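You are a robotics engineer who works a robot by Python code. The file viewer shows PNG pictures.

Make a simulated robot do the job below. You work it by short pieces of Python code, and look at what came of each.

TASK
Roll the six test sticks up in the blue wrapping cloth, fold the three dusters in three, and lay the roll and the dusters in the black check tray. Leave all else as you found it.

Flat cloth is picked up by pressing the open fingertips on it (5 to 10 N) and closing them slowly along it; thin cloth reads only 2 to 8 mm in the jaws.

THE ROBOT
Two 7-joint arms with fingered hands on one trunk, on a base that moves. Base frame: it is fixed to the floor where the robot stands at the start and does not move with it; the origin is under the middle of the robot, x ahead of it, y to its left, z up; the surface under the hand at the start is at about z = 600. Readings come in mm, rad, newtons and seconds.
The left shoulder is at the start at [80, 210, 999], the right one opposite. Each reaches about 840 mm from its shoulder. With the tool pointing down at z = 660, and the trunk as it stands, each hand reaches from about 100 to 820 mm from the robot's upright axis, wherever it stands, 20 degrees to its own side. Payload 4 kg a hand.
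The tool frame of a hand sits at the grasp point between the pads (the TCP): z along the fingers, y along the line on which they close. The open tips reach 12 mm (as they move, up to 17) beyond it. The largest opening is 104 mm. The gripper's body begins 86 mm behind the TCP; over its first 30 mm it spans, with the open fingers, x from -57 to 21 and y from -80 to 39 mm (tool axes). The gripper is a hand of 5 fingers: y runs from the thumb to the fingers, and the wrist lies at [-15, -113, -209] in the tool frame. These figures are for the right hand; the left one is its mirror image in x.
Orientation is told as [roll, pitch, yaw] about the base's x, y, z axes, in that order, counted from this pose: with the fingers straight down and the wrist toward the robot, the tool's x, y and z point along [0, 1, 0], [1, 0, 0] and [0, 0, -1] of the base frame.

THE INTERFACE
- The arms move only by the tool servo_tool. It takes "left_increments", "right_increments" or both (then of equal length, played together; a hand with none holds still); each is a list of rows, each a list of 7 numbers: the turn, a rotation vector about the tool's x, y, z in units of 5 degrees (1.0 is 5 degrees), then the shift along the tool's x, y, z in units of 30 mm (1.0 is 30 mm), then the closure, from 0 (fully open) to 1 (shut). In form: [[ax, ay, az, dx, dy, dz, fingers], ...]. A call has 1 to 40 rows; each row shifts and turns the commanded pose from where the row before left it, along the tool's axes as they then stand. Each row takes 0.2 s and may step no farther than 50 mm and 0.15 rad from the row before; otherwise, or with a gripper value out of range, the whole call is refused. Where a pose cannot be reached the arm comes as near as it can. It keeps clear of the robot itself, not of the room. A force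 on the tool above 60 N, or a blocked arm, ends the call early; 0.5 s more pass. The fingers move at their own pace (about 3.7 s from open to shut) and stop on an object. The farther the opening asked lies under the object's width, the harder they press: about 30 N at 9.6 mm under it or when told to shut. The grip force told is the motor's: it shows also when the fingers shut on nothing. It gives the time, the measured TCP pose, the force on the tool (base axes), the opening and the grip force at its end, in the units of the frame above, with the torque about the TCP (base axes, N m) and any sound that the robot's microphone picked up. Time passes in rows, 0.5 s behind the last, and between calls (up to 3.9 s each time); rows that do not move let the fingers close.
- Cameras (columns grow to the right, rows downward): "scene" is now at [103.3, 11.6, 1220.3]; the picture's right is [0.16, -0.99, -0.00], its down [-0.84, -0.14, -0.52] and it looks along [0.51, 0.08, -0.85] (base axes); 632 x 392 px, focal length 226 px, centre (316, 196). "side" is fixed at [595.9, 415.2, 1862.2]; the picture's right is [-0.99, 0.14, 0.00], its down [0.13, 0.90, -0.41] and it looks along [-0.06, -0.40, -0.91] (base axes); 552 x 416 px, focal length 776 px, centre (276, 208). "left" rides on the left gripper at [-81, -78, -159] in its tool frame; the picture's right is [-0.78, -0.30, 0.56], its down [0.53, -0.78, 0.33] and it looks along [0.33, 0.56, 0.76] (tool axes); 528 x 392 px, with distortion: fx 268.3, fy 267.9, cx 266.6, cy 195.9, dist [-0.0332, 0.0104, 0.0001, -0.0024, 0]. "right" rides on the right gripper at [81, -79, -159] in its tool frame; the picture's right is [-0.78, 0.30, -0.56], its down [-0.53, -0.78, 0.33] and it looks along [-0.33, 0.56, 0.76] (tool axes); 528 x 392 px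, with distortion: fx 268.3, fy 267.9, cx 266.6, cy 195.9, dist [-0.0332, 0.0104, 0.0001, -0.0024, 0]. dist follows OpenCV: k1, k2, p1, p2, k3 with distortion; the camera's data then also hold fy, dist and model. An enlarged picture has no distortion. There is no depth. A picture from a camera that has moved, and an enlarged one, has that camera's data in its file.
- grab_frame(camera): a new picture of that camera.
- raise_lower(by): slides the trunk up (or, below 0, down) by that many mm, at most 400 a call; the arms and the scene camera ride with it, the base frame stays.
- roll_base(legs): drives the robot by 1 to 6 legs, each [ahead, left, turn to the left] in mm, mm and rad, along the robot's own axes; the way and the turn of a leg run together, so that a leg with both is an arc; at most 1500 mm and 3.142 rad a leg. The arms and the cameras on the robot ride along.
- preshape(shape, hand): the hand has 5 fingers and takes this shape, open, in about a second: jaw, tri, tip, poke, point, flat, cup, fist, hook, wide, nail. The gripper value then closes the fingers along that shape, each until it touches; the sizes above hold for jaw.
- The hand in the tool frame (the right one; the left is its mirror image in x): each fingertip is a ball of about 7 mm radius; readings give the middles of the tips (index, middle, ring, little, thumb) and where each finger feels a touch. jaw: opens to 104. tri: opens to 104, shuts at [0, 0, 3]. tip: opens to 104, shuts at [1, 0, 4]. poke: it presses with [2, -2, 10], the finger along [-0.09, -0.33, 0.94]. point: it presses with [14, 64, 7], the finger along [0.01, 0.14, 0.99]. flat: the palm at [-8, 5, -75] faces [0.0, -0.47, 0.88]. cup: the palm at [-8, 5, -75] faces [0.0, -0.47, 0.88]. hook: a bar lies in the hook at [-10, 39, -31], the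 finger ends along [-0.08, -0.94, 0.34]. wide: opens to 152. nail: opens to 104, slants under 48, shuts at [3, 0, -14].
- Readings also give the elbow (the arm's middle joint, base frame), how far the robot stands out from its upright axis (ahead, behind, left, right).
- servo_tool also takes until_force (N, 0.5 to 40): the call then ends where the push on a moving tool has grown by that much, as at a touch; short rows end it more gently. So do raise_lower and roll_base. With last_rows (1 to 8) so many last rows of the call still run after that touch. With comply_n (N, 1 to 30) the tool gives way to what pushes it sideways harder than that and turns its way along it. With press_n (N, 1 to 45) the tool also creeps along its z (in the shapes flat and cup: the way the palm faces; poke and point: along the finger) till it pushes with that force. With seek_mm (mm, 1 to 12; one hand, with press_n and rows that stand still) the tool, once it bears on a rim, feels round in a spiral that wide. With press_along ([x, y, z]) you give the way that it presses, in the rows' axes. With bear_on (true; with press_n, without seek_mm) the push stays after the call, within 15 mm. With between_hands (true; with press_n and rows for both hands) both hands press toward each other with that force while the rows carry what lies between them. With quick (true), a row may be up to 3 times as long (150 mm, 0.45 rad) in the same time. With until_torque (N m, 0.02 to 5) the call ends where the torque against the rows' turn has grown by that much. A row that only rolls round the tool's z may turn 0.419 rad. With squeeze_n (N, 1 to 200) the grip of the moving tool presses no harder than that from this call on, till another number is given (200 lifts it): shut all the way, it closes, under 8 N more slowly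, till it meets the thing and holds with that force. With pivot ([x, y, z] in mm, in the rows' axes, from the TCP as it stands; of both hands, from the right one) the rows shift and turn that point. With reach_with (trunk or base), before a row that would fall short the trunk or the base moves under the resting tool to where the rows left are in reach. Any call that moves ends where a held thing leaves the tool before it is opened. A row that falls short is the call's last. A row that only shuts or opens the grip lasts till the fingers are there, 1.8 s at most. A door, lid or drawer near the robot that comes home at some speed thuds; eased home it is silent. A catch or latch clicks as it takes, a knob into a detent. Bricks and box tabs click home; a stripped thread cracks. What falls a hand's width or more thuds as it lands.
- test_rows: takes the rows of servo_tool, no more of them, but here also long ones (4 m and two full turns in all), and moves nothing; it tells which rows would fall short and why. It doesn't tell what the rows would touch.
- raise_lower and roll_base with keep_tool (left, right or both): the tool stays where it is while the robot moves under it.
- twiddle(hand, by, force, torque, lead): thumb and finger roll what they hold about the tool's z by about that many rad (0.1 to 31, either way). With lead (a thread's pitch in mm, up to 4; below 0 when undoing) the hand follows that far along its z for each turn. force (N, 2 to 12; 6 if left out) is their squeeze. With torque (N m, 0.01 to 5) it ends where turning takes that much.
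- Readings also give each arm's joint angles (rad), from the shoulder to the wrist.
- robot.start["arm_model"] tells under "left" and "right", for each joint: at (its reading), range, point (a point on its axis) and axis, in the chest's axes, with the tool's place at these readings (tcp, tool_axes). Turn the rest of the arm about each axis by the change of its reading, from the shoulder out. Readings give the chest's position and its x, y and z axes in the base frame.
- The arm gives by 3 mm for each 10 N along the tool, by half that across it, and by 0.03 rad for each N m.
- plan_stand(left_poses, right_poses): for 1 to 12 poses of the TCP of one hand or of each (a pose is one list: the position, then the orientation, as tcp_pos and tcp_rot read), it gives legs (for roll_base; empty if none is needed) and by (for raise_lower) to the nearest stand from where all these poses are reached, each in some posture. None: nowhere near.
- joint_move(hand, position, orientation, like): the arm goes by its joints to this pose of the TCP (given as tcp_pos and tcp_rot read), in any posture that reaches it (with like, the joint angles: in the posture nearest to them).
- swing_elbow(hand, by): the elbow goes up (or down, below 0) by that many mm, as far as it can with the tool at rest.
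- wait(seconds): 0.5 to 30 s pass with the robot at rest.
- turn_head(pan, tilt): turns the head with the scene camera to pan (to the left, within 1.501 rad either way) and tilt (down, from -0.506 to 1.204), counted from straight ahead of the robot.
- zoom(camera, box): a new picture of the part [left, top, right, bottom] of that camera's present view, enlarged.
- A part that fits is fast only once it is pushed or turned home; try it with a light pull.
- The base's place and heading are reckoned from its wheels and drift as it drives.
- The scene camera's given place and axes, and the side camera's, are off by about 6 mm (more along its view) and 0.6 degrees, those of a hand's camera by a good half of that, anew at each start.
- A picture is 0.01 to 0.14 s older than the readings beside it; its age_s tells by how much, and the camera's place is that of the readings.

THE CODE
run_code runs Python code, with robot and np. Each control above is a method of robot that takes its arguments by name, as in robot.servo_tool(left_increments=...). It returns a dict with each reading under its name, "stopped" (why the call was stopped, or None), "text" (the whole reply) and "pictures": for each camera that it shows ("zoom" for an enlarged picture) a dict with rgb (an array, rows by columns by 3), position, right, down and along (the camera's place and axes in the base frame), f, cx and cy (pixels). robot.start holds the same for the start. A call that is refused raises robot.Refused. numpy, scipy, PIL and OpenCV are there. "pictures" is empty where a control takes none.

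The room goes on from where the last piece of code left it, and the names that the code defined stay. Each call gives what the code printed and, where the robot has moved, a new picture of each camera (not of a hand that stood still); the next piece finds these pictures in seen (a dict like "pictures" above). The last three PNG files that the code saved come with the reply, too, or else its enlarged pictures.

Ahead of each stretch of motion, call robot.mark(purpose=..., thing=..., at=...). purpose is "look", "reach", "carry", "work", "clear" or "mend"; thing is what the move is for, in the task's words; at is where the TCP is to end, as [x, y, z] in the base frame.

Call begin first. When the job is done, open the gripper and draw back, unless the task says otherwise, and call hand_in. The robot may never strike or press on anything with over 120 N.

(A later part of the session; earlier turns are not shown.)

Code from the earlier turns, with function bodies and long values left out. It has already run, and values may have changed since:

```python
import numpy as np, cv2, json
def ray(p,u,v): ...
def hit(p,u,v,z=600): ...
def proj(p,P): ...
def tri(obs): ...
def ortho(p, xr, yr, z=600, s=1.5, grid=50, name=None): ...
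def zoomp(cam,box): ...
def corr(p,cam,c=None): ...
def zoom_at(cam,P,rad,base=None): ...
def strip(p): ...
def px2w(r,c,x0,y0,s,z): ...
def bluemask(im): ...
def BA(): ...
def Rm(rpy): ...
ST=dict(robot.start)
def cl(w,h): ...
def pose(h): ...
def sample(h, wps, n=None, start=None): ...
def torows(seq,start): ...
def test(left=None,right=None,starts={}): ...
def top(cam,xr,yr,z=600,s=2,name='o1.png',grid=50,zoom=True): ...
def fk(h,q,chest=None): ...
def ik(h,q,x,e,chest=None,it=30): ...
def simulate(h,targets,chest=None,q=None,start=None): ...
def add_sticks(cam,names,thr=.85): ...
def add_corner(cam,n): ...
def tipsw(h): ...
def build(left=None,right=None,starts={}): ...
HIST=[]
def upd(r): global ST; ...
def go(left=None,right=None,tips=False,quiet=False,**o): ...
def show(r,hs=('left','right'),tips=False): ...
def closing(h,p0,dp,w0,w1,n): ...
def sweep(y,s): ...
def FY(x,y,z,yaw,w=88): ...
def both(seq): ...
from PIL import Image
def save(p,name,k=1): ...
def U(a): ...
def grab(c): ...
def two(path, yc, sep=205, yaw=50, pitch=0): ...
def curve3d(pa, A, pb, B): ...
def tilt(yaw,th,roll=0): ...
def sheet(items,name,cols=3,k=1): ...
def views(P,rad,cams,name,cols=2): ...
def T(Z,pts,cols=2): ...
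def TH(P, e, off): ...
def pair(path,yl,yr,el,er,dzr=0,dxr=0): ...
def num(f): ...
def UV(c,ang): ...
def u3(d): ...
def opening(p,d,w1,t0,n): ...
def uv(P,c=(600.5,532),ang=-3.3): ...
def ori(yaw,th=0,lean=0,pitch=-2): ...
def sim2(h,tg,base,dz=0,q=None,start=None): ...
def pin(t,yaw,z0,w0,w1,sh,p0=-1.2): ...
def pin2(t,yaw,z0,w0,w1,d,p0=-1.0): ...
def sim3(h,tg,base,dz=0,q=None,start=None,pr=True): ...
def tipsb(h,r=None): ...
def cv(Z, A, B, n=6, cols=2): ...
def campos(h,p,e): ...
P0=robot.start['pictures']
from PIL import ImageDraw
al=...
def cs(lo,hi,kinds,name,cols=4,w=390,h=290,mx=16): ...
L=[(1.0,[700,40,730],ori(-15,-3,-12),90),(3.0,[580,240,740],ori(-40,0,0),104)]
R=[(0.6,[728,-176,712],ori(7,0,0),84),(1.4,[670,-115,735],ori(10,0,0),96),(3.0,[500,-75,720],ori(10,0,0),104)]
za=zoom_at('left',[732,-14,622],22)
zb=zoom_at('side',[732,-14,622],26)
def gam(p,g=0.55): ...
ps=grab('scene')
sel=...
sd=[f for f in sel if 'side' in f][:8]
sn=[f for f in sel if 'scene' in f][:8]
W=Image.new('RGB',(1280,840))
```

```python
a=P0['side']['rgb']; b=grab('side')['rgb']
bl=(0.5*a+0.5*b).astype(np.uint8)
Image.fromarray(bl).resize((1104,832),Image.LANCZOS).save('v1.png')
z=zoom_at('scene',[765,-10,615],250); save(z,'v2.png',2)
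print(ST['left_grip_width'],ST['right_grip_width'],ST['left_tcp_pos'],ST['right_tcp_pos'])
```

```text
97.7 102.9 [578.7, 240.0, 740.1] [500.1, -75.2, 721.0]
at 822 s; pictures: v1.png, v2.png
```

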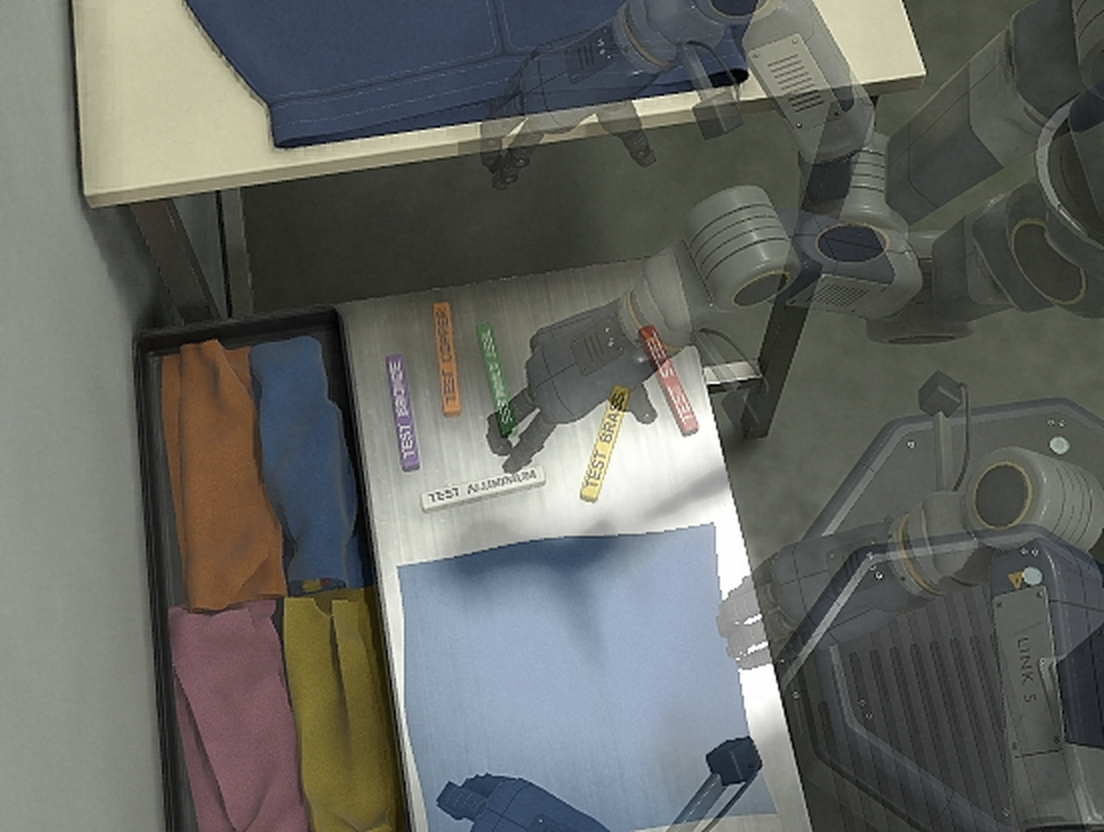

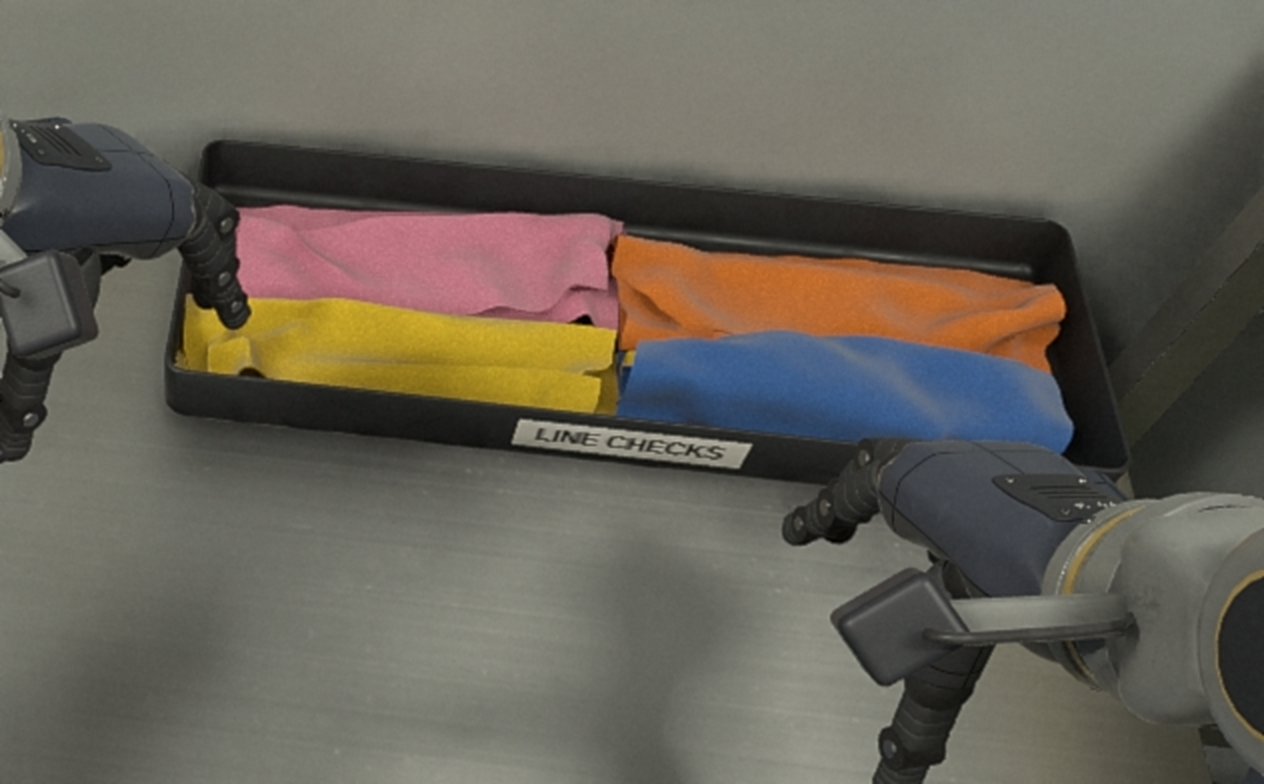

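Request:
hand_in()

```text
Handed in.
```

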